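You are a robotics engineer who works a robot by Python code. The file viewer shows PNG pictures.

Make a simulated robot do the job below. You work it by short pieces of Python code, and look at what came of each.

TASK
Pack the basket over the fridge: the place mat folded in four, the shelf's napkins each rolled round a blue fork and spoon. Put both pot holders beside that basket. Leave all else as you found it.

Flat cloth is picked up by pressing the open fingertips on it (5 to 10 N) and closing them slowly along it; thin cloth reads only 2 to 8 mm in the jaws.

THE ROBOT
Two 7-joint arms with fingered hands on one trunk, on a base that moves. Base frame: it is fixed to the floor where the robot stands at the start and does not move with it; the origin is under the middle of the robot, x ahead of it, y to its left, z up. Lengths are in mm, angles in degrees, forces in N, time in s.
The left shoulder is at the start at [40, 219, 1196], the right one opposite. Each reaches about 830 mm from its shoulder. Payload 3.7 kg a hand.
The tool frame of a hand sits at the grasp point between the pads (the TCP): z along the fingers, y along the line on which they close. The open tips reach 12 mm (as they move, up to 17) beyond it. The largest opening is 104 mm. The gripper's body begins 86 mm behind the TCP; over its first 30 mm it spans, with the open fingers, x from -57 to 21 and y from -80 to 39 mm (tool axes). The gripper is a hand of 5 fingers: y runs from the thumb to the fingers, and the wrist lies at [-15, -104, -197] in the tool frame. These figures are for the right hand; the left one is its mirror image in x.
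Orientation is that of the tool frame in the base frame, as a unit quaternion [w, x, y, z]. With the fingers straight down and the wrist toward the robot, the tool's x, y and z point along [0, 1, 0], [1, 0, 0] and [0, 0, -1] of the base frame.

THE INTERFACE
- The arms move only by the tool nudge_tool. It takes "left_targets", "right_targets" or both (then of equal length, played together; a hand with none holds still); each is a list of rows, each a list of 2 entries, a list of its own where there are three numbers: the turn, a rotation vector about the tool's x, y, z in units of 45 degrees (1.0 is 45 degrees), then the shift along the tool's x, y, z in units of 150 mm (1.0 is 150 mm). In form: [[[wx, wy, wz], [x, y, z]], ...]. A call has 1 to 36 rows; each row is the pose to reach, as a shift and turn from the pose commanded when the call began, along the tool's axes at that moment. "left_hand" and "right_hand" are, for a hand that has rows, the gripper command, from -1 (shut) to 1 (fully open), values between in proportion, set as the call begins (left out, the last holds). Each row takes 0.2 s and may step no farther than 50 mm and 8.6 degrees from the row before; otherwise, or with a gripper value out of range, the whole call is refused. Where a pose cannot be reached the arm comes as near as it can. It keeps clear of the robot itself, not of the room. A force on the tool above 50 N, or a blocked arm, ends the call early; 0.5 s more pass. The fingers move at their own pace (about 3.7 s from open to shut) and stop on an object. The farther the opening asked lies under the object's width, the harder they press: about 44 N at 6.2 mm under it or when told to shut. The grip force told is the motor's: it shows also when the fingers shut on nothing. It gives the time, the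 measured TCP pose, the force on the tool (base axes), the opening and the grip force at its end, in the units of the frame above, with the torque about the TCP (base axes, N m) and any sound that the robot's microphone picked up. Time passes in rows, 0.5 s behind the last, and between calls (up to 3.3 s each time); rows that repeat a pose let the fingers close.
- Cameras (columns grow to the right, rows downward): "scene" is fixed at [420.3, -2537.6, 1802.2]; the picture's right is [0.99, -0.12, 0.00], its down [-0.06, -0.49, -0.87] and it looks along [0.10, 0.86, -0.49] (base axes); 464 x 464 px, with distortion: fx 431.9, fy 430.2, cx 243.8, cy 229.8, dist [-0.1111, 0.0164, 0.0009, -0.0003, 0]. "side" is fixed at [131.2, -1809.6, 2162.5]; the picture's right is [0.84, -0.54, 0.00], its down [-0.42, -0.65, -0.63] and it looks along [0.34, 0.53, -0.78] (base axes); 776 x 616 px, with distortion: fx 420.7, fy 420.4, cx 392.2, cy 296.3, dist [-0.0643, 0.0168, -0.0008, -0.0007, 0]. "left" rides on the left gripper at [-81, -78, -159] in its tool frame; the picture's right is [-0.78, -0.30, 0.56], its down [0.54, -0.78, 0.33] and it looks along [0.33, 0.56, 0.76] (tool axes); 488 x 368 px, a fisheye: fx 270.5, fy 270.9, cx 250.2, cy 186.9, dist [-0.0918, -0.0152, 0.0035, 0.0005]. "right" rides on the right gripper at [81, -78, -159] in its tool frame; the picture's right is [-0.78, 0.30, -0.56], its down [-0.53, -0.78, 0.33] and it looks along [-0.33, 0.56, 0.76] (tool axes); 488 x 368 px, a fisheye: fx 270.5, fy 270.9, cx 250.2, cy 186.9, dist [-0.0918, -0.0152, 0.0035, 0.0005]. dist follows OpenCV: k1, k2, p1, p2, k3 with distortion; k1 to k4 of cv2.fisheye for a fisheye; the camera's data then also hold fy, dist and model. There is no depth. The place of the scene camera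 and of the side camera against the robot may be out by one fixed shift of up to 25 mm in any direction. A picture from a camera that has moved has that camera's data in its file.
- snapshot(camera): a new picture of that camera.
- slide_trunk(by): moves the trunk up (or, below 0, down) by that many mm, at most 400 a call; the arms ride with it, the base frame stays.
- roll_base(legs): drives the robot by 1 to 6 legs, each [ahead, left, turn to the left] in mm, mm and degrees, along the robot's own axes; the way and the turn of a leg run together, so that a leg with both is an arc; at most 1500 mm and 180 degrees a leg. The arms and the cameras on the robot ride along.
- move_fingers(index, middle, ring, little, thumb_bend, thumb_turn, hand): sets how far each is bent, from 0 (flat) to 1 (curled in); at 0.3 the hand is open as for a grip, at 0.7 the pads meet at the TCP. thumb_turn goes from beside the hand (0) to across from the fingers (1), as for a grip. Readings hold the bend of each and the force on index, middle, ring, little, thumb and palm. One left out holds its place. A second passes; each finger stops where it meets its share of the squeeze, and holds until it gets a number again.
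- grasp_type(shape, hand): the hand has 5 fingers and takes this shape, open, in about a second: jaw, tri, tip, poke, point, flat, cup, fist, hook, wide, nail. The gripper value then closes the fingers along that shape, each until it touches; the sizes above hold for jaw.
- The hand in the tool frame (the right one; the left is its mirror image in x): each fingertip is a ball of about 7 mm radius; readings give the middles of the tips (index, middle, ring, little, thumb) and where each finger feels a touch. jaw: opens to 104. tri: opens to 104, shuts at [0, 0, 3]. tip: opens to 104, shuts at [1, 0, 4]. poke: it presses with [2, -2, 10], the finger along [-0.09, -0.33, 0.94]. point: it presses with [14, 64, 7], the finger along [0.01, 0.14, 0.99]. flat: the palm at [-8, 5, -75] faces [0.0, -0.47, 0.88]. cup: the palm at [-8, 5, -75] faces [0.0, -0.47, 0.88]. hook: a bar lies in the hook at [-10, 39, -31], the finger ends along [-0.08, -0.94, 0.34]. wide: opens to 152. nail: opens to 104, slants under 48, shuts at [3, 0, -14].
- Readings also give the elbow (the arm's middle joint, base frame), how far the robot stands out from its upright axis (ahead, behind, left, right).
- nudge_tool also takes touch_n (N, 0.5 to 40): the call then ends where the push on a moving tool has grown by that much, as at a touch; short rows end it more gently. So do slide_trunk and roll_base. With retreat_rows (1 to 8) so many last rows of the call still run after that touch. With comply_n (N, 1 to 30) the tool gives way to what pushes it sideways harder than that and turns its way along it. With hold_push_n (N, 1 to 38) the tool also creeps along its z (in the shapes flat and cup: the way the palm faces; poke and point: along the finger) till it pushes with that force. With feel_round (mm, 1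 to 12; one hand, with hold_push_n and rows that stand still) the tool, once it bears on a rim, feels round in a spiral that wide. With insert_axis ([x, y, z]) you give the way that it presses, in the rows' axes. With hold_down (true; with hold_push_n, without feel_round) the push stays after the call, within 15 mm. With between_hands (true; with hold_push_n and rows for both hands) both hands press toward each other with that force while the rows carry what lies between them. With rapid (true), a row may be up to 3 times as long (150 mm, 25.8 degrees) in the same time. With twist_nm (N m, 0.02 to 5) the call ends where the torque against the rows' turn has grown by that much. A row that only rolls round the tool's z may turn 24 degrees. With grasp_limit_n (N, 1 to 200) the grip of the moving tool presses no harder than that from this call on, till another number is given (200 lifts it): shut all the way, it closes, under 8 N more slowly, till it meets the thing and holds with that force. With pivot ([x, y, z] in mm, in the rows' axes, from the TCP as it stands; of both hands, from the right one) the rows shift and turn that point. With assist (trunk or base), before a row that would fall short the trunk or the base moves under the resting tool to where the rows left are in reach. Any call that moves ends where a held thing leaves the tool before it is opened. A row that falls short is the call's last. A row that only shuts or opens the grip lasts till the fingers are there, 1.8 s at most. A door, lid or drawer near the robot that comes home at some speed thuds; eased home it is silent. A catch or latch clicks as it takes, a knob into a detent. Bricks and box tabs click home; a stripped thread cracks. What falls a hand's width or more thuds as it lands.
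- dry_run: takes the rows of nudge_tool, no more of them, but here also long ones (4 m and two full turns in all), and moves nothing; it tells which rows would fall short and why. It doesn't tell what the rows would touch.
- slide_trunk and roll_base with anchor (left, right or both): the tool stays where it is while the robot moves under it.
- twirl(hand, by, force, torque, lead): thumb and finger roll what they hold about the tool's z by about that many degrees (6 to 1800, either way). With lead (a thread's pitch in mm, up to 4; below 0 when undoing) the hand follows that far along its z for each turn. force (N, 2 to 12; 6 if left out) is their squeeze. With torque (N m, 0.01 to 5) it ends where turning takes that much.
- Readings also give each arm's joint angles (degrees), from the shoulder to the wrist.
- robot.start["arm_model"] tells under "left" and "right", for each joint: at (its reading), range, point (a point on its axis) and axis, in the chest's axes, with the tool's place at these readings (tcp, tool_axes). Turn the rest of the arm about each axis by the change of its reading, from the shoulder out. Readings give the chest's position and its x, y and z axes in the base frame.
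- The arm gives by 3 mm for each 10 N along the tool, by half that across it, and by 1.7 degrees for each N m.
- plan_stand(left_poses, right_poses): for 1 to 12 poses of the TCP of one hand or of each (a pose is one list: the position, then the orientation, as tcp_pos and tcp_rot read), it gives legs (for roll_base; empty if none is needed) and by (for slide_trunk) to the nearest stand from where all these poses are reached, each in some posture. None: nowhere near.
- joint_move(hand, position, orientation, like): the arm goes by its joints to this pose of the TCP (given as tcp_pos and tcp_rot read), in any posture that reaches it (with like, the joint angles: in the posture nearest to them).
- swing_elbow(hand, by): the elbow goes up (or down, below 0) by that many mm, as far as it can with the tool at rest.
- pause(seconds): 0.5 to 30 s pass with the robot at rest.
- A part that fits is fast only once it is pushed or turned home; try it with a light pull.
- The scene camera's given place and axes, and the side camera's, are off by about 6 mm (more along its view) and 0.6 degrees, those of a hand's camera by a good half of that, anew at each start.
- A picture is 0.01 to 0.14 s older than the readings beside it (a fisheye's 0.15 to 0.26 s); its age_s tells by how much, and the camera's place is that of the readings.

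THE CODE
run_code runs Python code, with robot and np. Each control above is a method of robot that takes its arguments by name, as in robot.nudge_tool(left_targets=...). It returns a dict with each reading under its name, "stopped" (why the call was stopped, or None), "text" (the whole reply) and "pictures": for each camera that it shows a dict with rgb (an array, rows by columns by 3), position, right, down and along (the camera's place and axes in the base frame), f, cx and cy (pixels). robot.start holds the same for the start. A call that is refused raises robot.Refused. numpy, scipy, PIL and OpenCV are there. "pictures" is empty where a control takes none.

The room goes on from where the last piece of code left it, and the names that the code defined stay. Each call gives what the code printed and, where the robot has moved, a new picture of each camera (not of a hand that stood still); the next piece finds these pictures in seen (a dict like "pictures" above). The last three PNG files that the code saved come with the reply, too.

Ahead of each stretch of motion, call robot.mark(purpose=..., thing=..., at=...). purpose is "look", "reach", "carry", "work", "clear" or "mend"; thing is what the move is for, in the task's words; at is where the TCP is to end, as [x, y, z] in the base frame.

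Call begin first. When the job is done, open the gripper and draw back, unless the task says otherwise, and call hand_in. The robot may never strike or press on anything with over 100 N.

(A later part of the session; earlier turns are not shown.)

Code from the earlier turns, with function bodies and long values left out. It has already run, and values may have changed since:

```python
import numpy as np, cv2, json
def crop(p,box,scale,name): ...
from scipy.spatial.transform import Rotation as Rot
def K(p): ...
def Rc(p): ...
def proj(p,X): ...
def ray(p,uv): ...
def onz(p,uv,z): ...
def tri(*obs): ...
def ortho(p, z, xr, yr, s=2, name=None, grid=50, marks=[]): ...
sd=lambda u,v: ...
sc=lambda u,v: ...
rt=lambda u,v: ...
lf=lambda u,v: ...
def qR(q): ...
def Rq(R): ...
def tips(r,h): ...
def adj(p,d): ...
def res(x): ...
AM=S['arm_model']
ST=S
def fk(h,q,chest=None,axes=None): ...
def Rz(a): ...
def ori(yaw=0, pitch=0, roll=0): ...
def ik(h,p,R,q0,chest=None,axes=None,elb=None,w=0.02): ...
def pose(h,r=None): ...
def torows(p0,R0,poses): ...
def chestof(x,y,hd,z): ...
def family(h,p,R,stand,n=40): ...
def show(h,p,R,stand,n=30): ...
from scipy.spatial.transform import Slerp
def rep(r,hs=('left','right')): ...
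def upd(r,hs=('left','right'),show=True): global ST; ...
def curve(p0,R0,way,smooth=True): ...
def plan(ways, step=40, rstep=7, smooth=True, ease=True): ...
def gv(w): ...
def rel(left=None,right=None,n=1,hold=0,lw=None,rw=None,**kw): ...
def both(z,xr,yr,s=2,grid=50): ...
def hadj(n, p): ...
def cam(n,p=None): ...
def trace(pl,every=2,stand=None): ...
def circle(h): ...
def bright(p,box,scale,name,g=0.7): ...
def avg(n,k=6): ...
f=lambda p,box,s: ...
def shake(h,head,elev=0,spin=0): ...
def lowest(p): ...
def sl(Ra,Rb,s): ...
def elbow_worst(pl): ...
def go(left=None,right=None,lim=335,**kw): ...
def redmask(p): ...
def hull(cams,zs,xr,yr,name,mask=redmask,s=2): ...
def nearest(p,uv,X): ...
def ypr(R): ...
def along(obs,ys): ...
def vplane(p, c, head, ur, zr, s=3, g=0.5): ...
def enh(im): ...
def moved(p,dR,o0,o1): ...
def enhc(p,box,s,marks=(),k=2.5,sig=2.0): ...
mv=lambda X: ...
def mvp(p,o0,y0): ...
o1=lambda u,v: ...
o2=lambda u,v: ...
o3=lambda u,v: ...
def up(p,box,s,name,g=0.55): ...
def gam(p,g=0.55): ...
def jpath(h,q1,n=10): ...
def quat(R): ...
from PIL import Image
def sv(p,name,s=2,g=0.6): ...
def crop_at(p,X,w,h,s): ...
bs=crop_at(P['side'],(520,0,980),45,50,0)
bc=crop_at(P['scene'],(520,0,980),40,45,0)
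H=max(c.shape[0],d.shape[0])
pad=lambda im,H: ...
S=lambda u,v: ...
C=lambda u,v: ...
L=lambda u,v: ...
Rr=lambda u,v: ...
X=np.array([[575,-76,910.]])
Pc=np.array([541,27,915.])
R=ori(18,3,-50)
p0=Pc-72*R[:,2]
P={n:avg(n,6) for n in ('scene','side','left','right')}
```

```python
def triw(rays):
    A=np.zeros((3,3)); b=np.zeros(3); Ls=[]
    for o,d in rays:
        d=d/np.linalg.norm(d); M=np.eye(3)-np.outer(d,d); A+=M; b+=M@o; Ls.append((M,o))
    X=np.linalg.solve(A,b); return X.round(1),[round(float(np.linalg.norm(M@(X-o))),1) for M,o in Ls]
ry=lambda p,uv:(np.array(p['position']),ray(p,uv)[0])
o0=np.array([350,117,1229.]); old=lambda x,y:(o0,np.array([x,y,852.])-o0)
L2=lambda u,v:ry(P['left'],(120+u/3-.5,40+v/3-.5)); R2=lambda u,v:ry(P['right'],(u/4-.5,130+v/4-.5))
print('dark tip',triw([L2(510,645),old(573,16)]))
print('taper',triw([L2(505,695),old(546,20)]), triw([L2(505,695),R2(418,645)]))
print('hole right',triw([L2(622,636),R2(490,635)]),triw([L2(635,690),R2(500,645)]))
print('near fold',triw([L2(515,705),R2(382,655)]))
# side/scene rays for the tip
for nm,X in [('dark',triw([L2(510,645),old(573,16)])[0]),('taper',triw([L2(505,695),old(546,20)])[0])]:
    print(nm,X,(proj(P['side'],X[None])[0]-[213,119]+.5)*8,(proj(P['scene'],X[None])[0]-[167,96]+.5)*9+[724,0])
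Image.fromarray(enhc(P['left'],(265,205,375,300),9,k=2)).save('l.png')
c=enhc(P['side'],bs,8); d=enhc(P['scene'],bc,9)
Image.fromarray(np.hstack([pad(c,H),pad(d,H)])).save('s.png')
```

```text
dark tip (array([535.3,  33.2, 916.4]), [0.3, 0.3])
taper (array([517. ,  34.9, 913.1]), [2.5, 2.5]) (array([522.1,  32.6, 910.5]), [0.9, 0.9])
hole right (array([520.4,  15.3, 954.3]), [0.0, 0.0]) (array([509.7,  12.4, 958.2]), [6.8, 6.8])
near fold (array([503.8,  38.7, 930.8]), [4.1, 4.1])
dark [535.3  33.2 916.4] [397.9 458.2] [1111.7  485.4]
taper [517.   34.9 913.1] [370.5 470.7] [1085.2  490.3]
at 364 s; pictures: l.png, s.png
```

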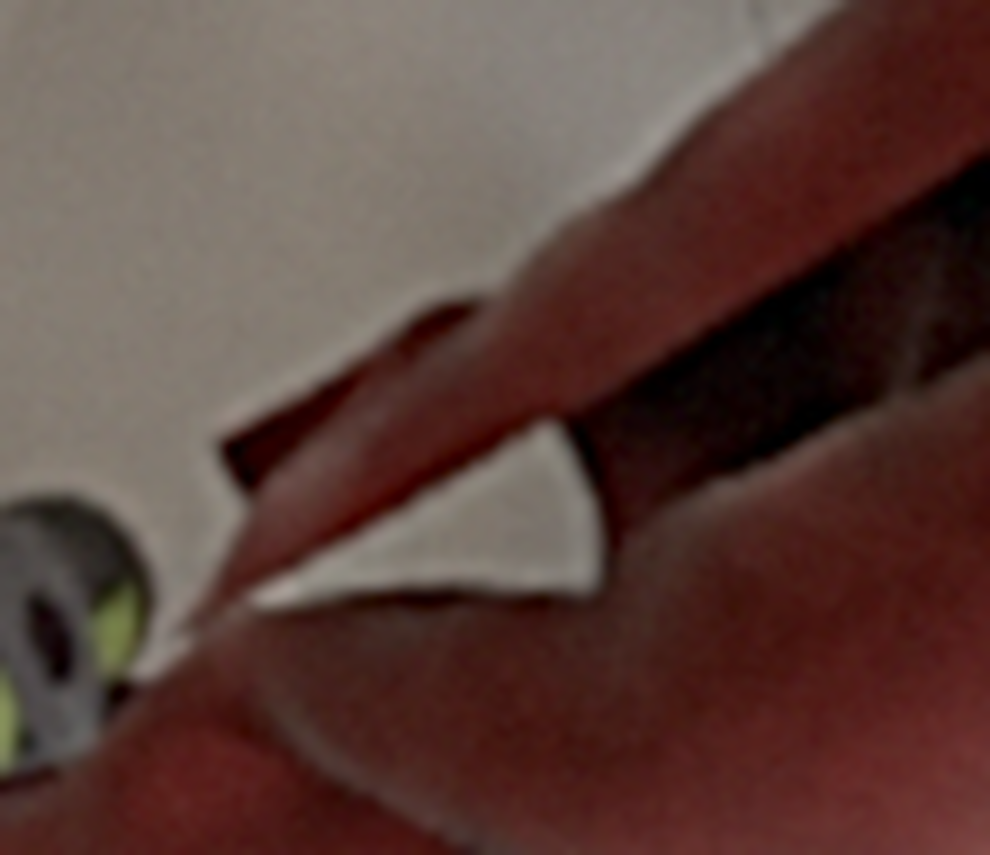

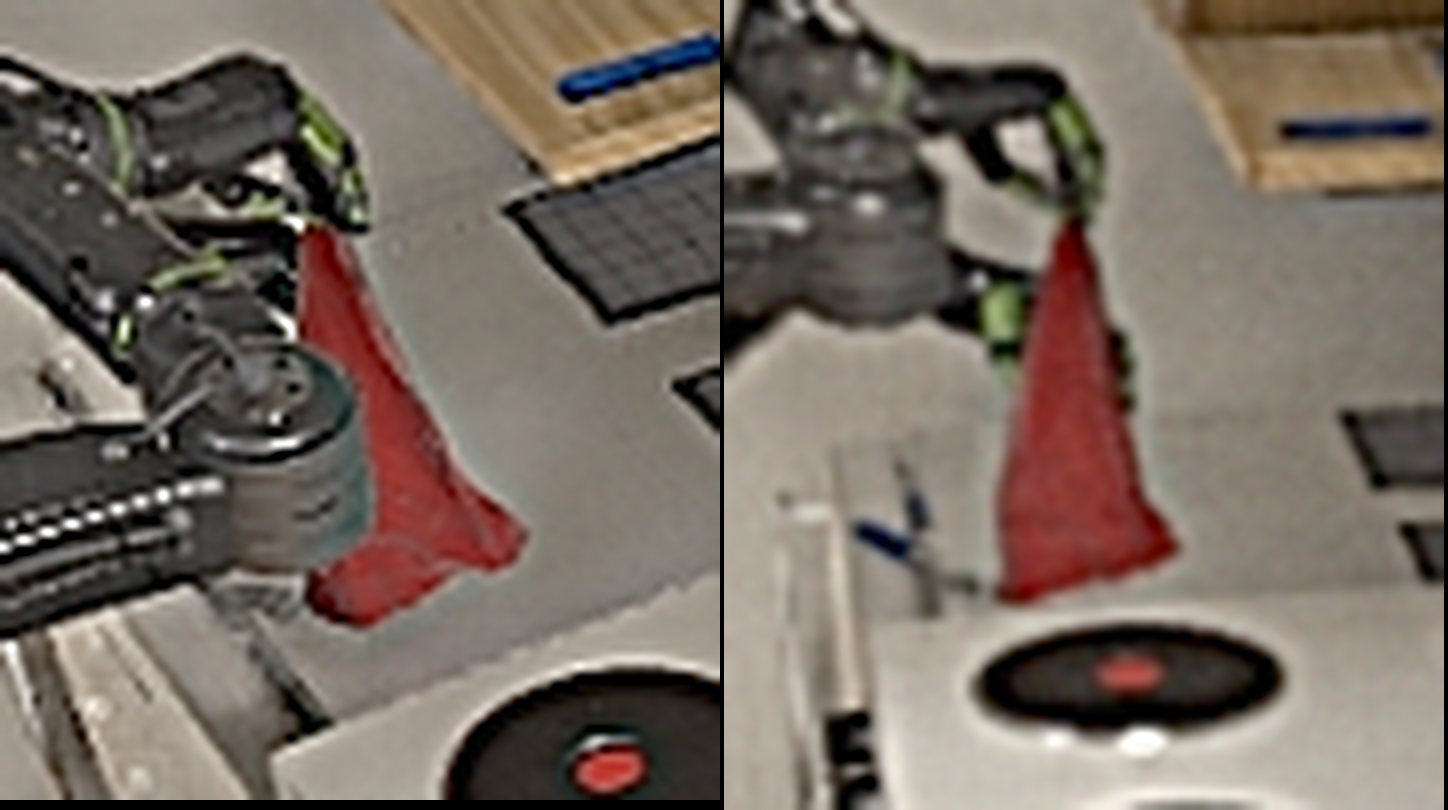

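```python
R=ori(22,3,-50)
robot.mark(purpose='mend',thing='red napkin',at=[550,20,933])
go(left=[(np.array([537,54,950.]),R),(np.array([550,20,933.]),R)],step=20,hold=1)
P={n:avg(n,6) for n in ('left','right')}
print(tips(ST,'left'))
Image.fromarray(enhc(P['left'],(170,130,400,340),4.5,k=2)).save('l.png'); Image.fromarray(enhc(P['right'],(20,180,230,368),5,k=2)).save('r.png')
```

```text
t 365.5 stopped: None
  left [549.   20.3 932.9] ypr [ 23.9   1.8 -49.8] F [0.0, 0.7, 0.2] w 37.0 g 0.0 ff [0.1, 0.1, 0.1, 0.1, 0.0, 0.1] 
      q [  7.  14.   1. 113.  31. -61.  46.] elb [119.2, 139.0, 921.0]
  base [24.9, -158.1, 0.0] chest z 1224.2 ["left joints allow a turn about the tool's z of: [200.0, -70.0]", 'stops so far: 1']
[[574.8  24.2 935.7]
 [571.6  36.4 920.7]
 [565.9  47.2 912.1]
 [560.6  66.1 908.5]
 [525.2   7.2 930.1]]
at 366 s; pictures: scene, left, side, l.png, r.png
```

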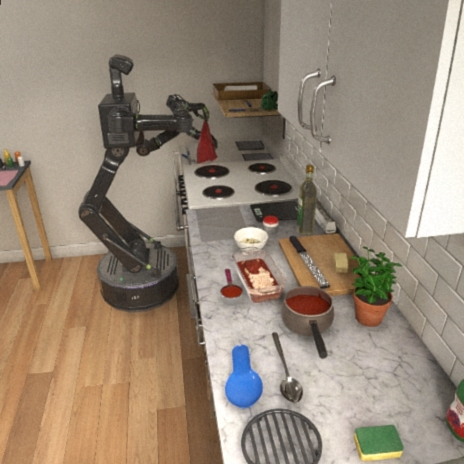

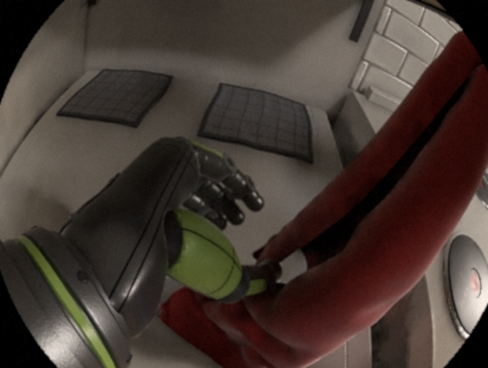

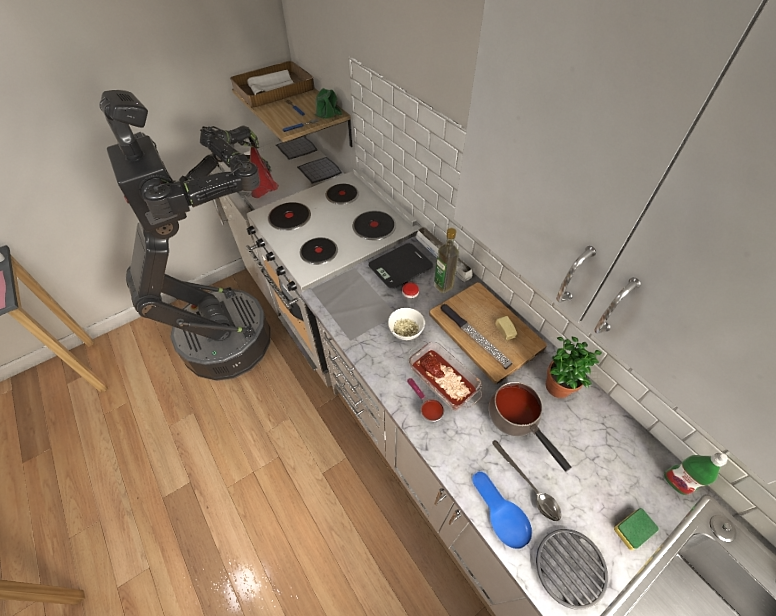

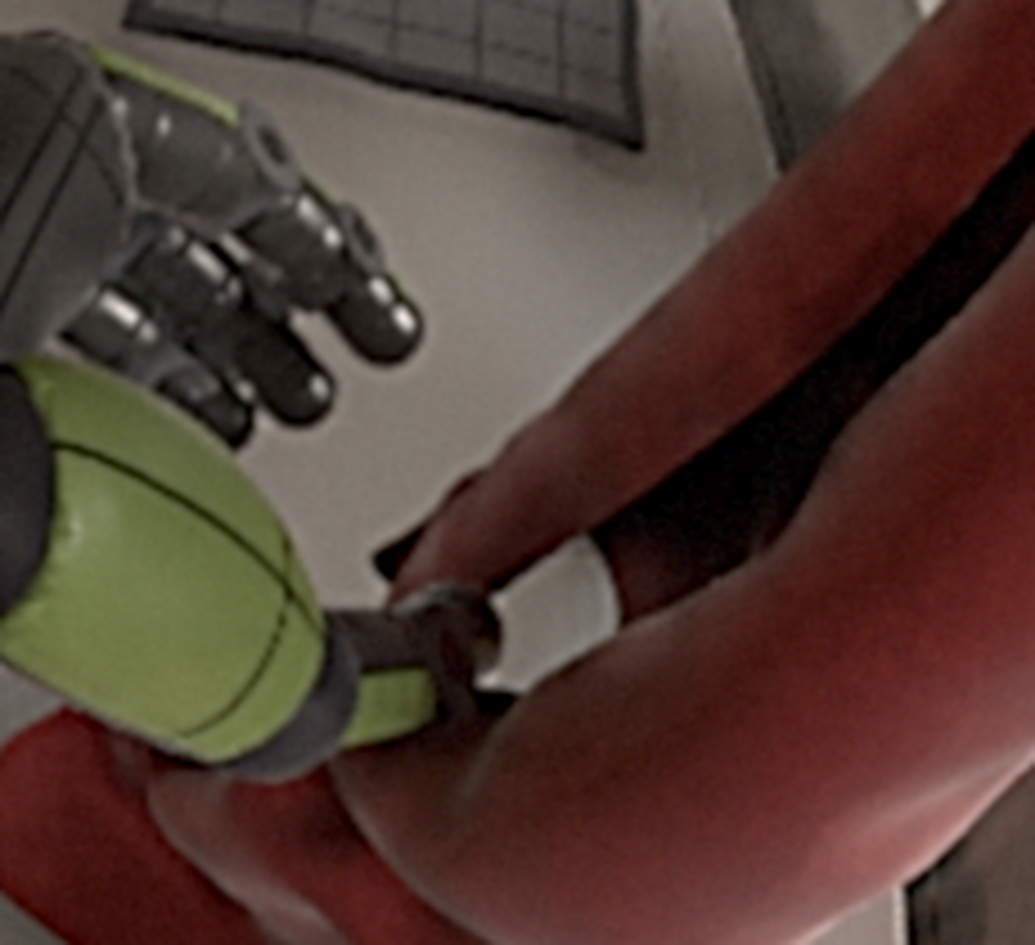

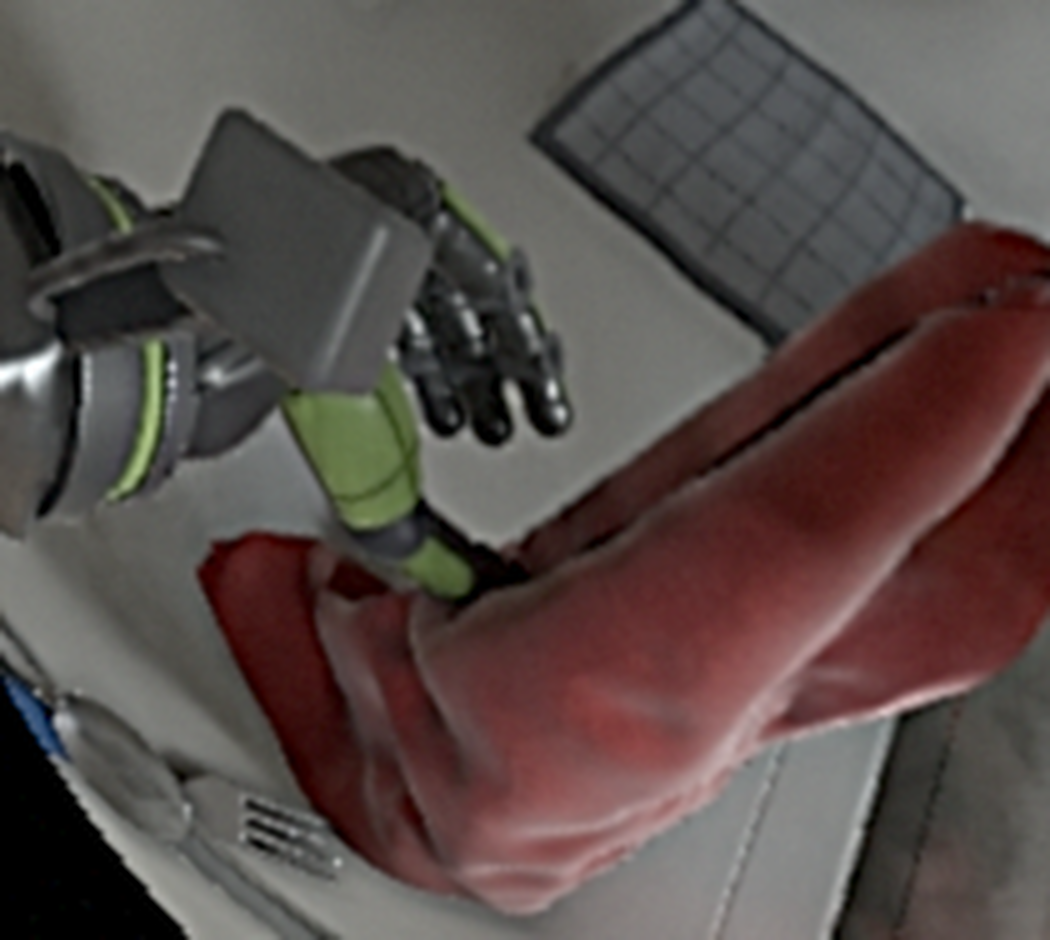

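```python
L3=lambda u,v:ry(P['left'],(170+u/4.5-.5,130+v/4.5-.5)); R3=lambda u,v:ry(P['right'],(20+u/5-.5,180+v/5-.5))
print('dark tip',triw([L3(373,558),old(573,16)]))
to45=lambda X:((proj(P['left'],np.array([X],float))[0]-[170,130]+.5)*4.5).round()
toR=lambda X:((proj(P['right'],np.array([X],float))[0]-[20,180]+.5)*5).round()
for X in [(535.3,33.2,916.4),(520,33,911),pose('left')[0]]+list(tips(ST,'left')): print(np.round(X),to45(X),toR(X))
for z in (940,930,920,910,900,890,880):
    o,d=L3(373,558); X=o+d*(z-o[2])/d[2]; o,d=L3(470,475); Y=o+d*(z-o[2])/d[2]; print(X.round(),toR(X),Y.round(),toR(Y))
print(P['left']['position'])
```

```text
dark tip (array([664.7, -25. , 698.3]), [0.7, 0.7])
[535.  33. 916.] [268. 582.] [446. 518.]
[520  33 911] [251. 677.] [416. 561.]
[549.  20. 933.] [376. 480.] [523. 494.]
[575.  24. 936.] [372. 340.] [557. 423.]
[572.  36. 921.] [283. 389.] [502. 425.]
[566.  47. 912.] [212. 428.] [455. 425.]
[561.  66. 909.] [103. 438.] [394. 397.]
[525.   7. 930.] [439. 633.] [520. 587.]
[531.  21. 940.] [498. 525.] [549.   7. 940.] [571. 517.]
[536.  19. 930.] [503. 532.] [556.   4. 930.] [578. 523.]
[542.  17. 920.] [507. 538.] [562.   1. 920.] [585. 528.]
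[547.  15. 910.] [511. 543.] [569.  -2. 910.] [591. 533.]
[553.  13. 900.] [516. 549.] [576.  -4. 900.] [596. 538.]
[559.  11. 890.] [519. 554.] [583.  -7. 890.] [602. 543.]
[564.   9. 880.] [523. 558.] [589. -10. 880.] [607. 547.]
[ 444.6   49.8 1094.7]
at 366 s; pictures: none, as the robot has not moved
```

```python
go(left=[(np.array([545,9,953.]),R)],step=12,hold=1)
P={n:avg(n,6) for n in ('left','right')}
print(tips(ST,'left'))
Image.fromarray(enhc(P['left'],(170,130,400,340),4.5,k=2,marks=[pose('left')[0]])).save('l.png'); Image.fromarray(enhc(P['right'],(20,180,230,368),5,k=2,marks=[pose('left')[0]])).save('r.png')
```

```text
t 366.4 stopped: None
  left [545.    8.8 953.5] ypr [ 24.4   2.1 -50.1] F [0.1, 0.3, 0.2] w 37.9 g 0.0 ff [0.0, 0.0, 0.0, 0.0, 0.1, 0.1] 
      q [  7.  12.   0. 117.  28. -64.  48.] elb [122.9, 132.0, 920.1]
  base [24.9, -158.1, 0.0] chest z 1224.2 ["left joints allow a turn about the tool's z of: [210.0, -70.0]", 'stops so far: 1']
[[570.7  12.9 956.5]
 [567.5  23.4 943.3]
 [561.8  35.8 932.8]
 [556.4  54.7 929.1]
 [521.4  -4.5 950.6]]
at 367 s; pictures: scene, left, side, l.png, r.png
```

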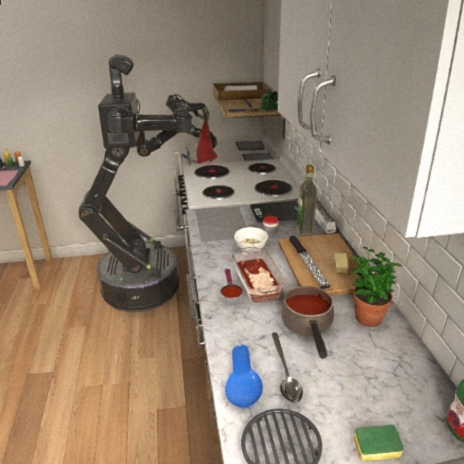

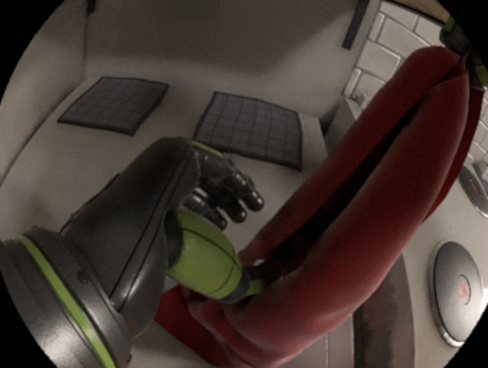

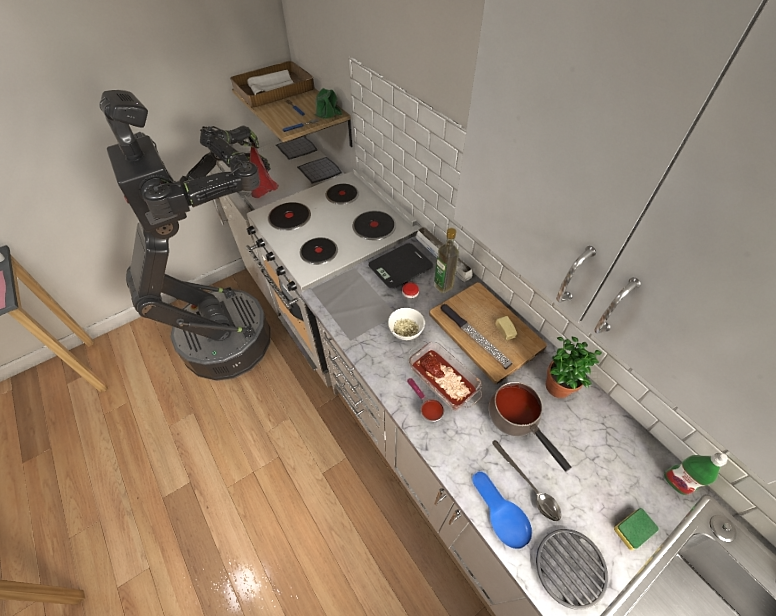

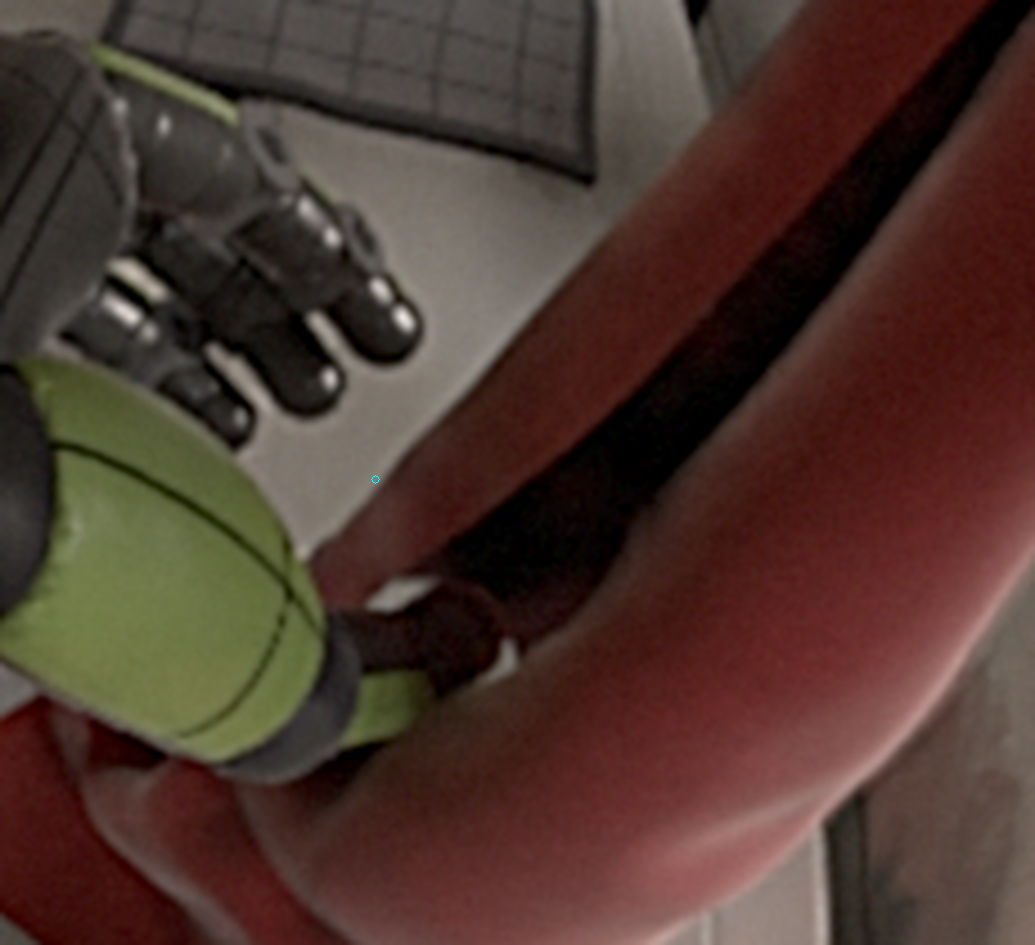

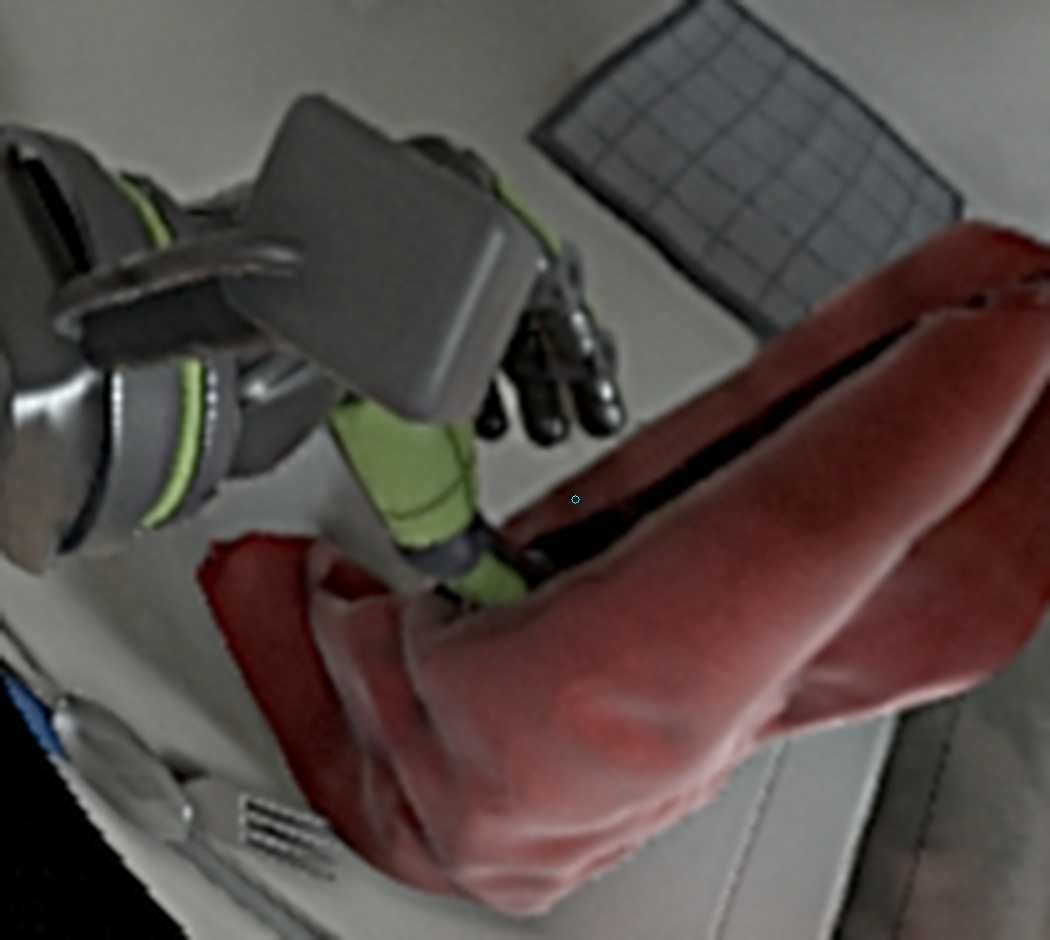

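```python
rel(left=(0,0,0),hold=6,lw=0)
P={n:avg(n,4) for n in ('left','right')}
print(tips(ST,'left'), np.linalg.norm(pose('left')[0]-pose('right')[0]))
Image.fromarray(enhc(P['left'],(170,130,400,340),4.5,k=2,marks=[pose('left')[0]])).save('l.png'); Image.fromarray(enhc(P['right'],(20,180,230,368),5,k=2,marks=[pose('left')[0]])).save('r.png')
```

```text
t 370.3 stopped: None
  left [545.2   9.1 953.3] ypr [ 24.4   2.1 -50.1] F [0.1, 0.1, 0.6] w 0.0 g 44.4 ff [0.0, 0.1, 0.0, 0.0, 0.1, 0.0] 
      q [  7.  12.   0. 117.  28. -64.  48.] elb [124.0, 131.9, 920.1]
  base [24.9, -158.1, 0.0] chest z 1224.2 ["left joints allow a turn about the tool's z of: [210.0, -70.0]", 'stops so far: 1']
[[554.4   3.8 956.2]
 [545.8  14.  940.6]
 [537.5  25.  932. ]
 [532.9  43.1 928.2]
 [548.5  10.1 951.2]] 186.2354423840963
at 371 s; pictures: scene, left, side, l.png, r.png
```

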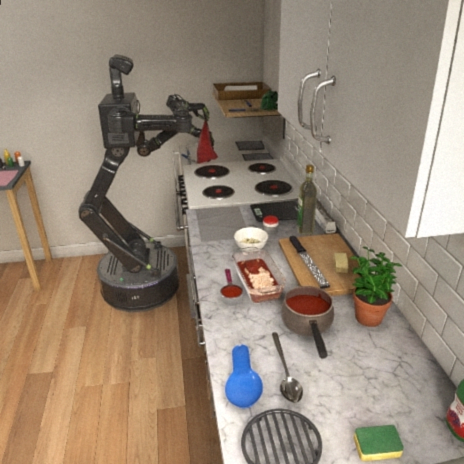

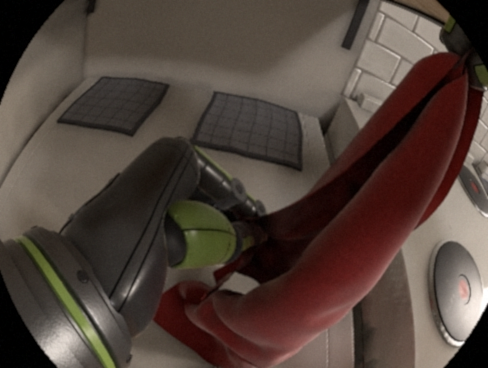

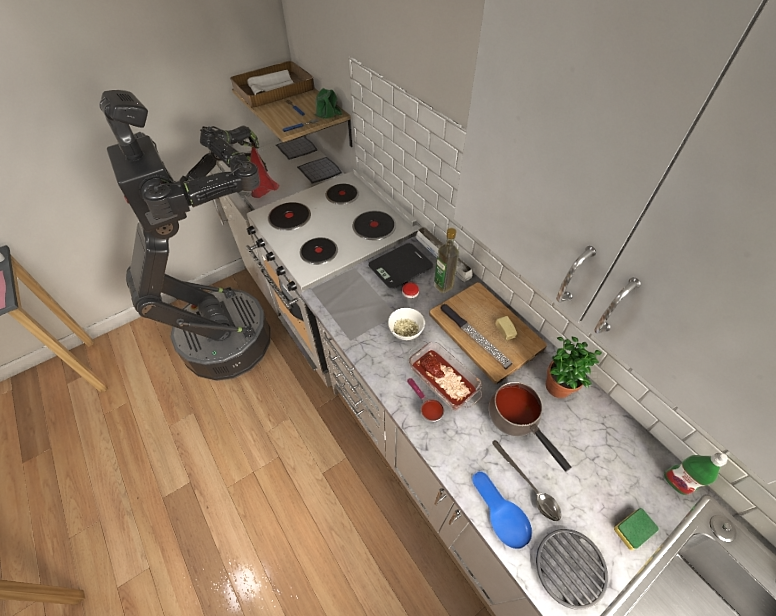

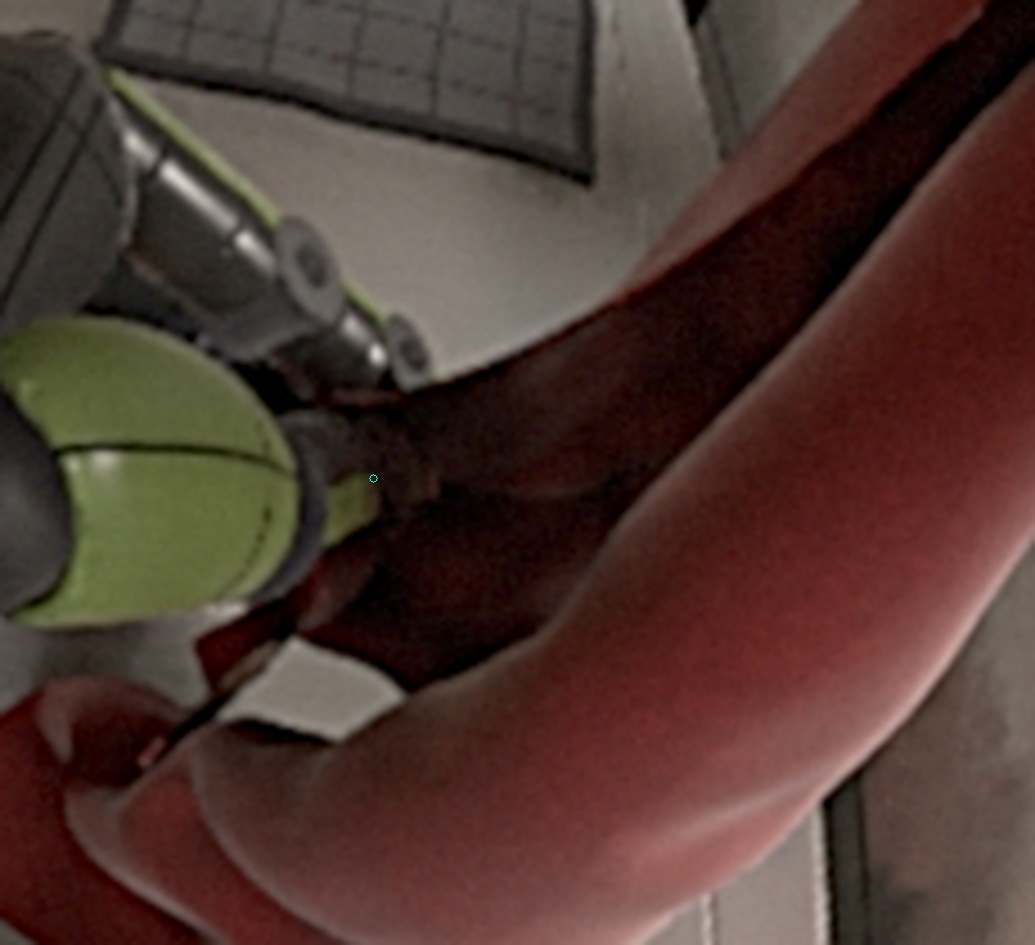

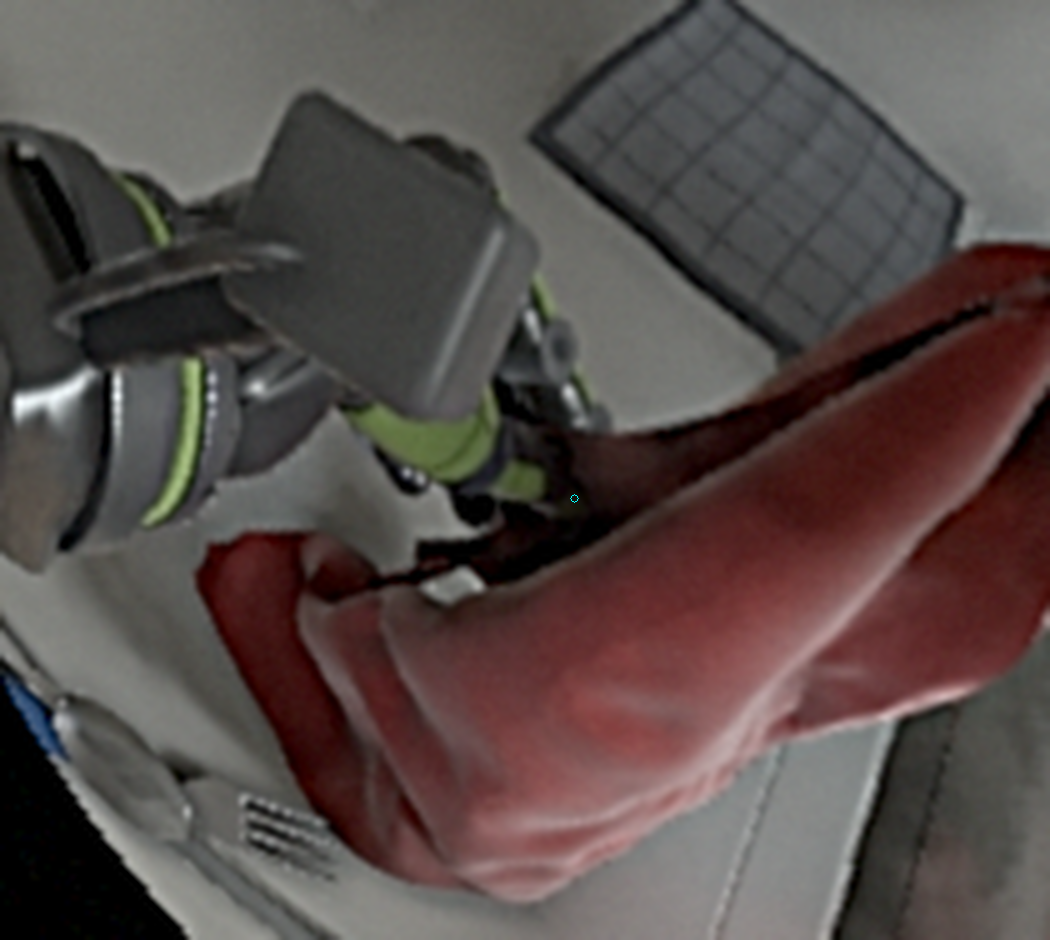

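```python
pL,RL=pose('left'); pR,RR=pose('right')
Rend=np.array([500,-40,1130.]); RRend=ori(5,30,13)
def slerpR(A,B,t): return Slerp([0,1],Rot.from_matrix([A,B]))(t).as_matrix()
d0=pL-pR; d1=np.array([0,189,0.]); 
wl=[];wr=[]
for t in (0.2,0.4,0.6,0.8,1.0):
    a=d0/np.linalg.norm(d0); b=d1/np.linalg.norm(d1); om=np.arccos(a@b)
    d=(np.sin((1-t)*om)*a+np.sin(t*om)*b)/np.sin(om)*(184+5*t)
    r=pR+(Rend-pR)*t
    wr.append((r,slerpR(RR,RRend,t))); wl.append((r+d,slerpR(RL,ori(-3,28,-15),t)))
pl=plan({'left':wl,'right':wr},30,6)
for (a,A),(b,B) in zip(pl['left'],pl['right']):
    cl=a+A@[-81,-78,-159]; cr=b+B@[81,-78,-159]
    hr=[b+B@np.array([0,-40*s,-130*s]) for s in np.linspace(0,1.4,8)]
    print(a.round(),np.linalg.norm(a-b).round(),'cam-cam',np.linalg.norm(cl-cr).round(),'cam-hand',min(np.linalg.norm(cl-h) for h in hr).round())
trace(pl,3); print(elbow_worst(pl))
```

```text
[544.  22. 957.] 186.0 cam-cam 145.0 cam-hand 104.0
[541.  47. 968.] 185.0 cam-cam 140.0 cam-hand 119.0
[537.  71. 981.] 185.0 cam-cam 135.0 cam-hand 133.0
[532.  93. 998.] 186.0 cam-cam 130.0 cam-hand 146.0
[ 527.  111. 1018.] 187.0 cam-cam 125.0 cam-hand 158.0
[ 522.  126. 1040.] 187.0 cam-cam 119.0 cam-hand 167.0
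[ 516.  138. 1064.] 188.0 cam-cam 114.0 cam-hand 175.0
[ 509.  145. 1090.] 188.0 cam-cam 108.0 cam-hand 180.0
[ 503.  148. 1117.] 188.0 cam-cam 104.0 cam-hand 183.0
[ 500.  149. 1130.] 189.0 cam-cam 102.0 cam-hand 183.0
l [544.  22. 957.] [  8.  14.   1. 117.  30. -64.  47.] 0.0 E [124. 144. 923.] W [ 378.  121. 1070.]
l [532.  93. 998.] [  8.  26.   7. 121.  38. -67.  39.] 0.0 E [123. 208. 947.] W [ 361.  177. 1115.]
l [ 516.  138. 1064.] [ 11.  37.  12. 126.  44. -72.  33.] 0.0 E [131. 260. 983.] W [ 339.  207. 1183.]
l [ 500.  149. 1130.] [ 18.  45.  13. 131.  49. -78.  31.] 0.0 E [ 151.  294. 1022.] W [ 318.  206. 1247.]
r [ 510.  -32. 1132.] [ 86.   3. -82. 108.  21. -96.  83.] 0.0 E [ 381. -371. 1206.] W [ 329.  -86. 1251.]
r [ 507.  -35. 1131.] [ 84.   4. -81. 110.  20. -97.  88.] 0.0 E [ 380. -374. 1197.] W [ 324.  -90. 1248.]
r [ 503.  -38. 1131.] [ 83.   4. -80. 111.  18. -99.  92.] 0.0 E [ 379. -376. 1189.] W [ 319.  -94. 1245.]
r [ 500.  -40. 1130.] [  81.    4.  -79.  112.   17. -100.   95.] 0.0 E [ 378. -378. 1181.] W [ 315.  -98. 1242.]
298.7233565916028
at 371 s; pictures: none, as the robot has not moved
```

```python
robot.mark(purpose='carry',thing='red napkin',at=[500,149,1130])
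go(left=wl,right=wr,step=30,rstep=6,hold=1)
P={n:avg(n,4) for n in ('left','right','scene','side')}
sv(P['left'],'l.png'); sv(P['right'],'r.png')
c=enhc(P['side'],bs,8); d=enhc(P['scene'],bc,9)
Image.fromarray(np.hstack([pad(c,H),pad(d,H)])).save('s.png')
```

```text
t 373.2 stopped: None
  left [ 500.6  147.6 1131. ] ypr [  4.6  26.9 -16.6] F [0.1, -4.0, -0.5] w 0.0 g 43.6 ff [0.0, 0.1, 0.0, 0.0, 0.0, 0.0] 
      q [ 19.  46.  12. 131.  49. -79.  32.] elb [151.8, 296.0, 1026.1]
  right [ 499.5  -38.8 1130.2] ypr [-2.4 29.1 15.1] F [-0.1, 3.6, 0.1] w 0.0 g 43.6 ff [0.0, 0.1, 0.1, 0.0, 0.0, 0.0] 
      q [  82.    4.  -80.  113.   17. -101.   96.] elb [378.0, -379.1, 1184.0]
  base [24.9, -158.1, 0.0] chest z 1224.4 ["left joints allow a turn about the tool's z of: [210.0, -50.0]", "right joints allow a turn about the tool's z of: [70.0, -80.0]", 'stops so far: 1']
at 374 s; pictures: scene, right, left, side, l.png, r.png, s.png
```

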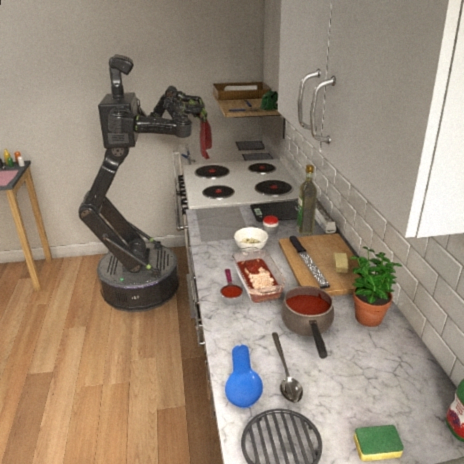

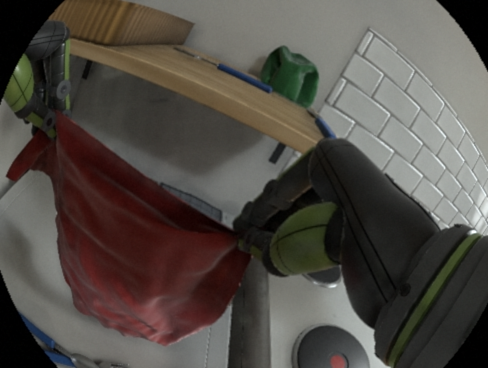

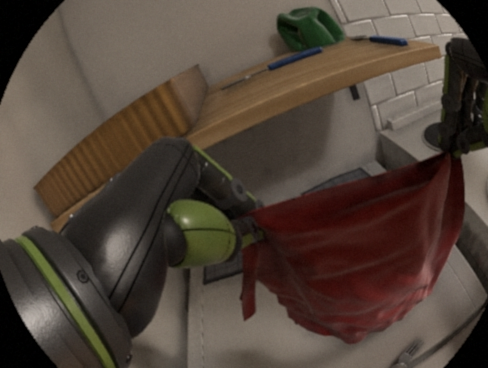

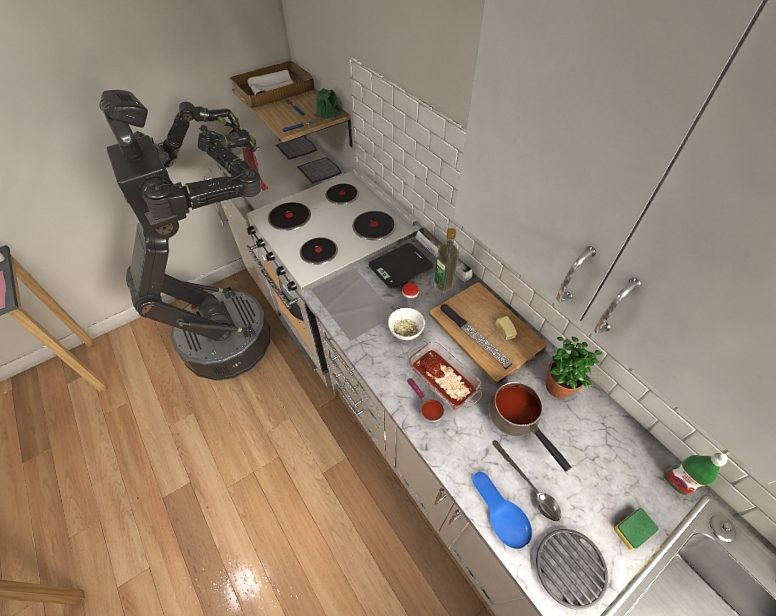

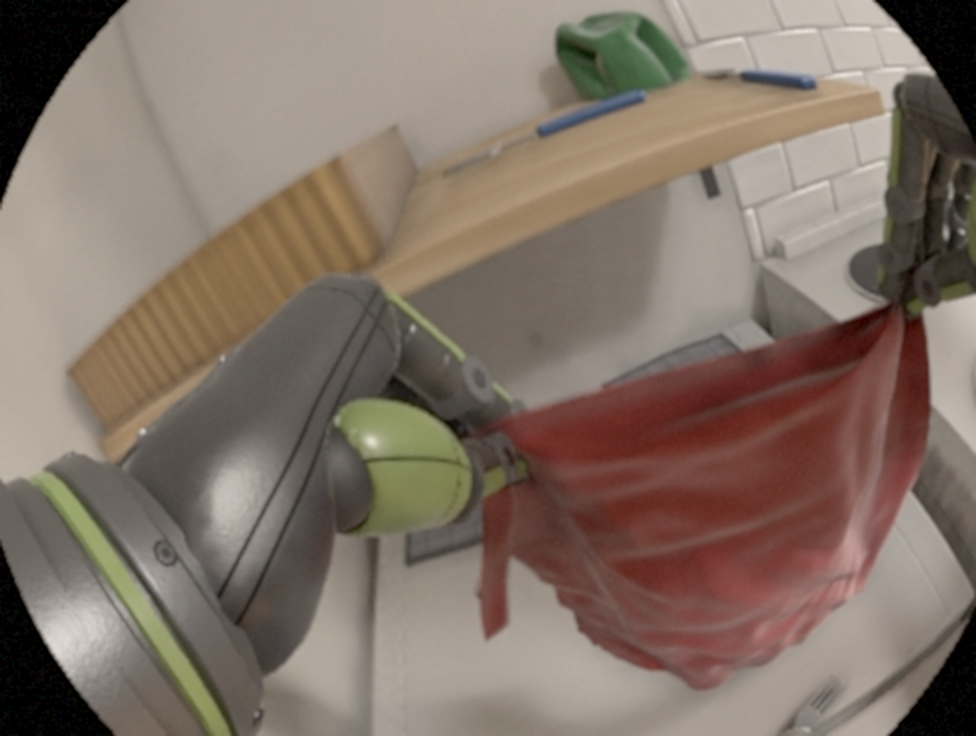

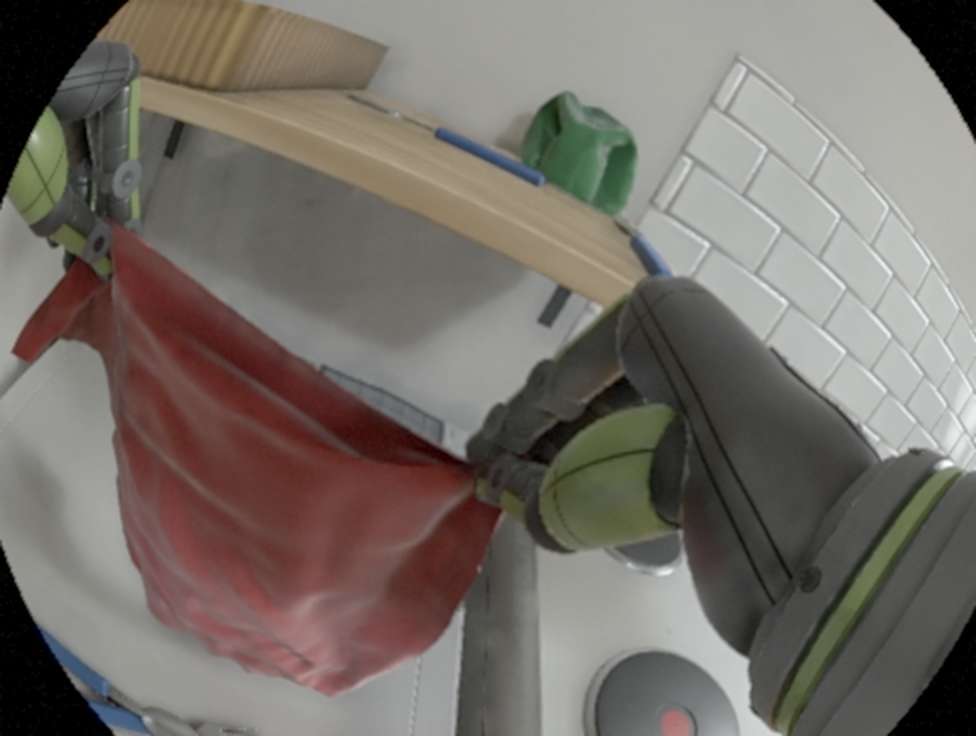

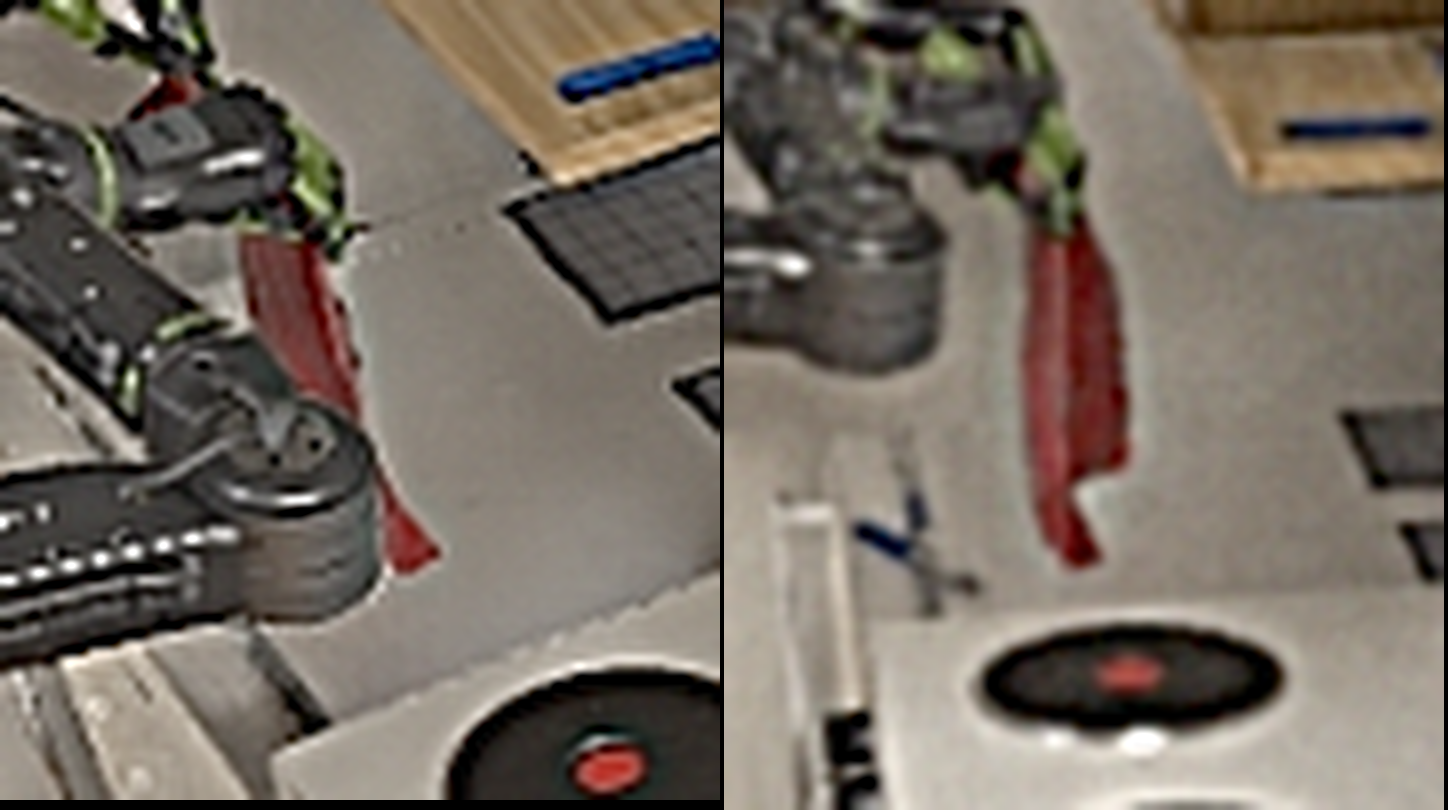

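```python
P={n:avg(n,8) for n in ('left','right','scene','side')}
a,ba=vplane(P['left'],(495,55),0,(-190,170),(830,1170),s=2.4,g=0.6); b,bb=vplane(P['right'],(495,55),0,(-190,170),(830,1170),s=2.4,g=0.6)
Image.fromarray(np.hstack([enh(a),enh(b)])).save('v.png')
Image.fromarray(enhc(P['left'],(215,130,488,368),4,k=2)).save('l.png'); Image.fromarray(enhc(P['right'],(0,90,273,368),4,k=2)).save('r.png')
```

```text
at 375 s; pictures: v.png, l.png, r.png
```

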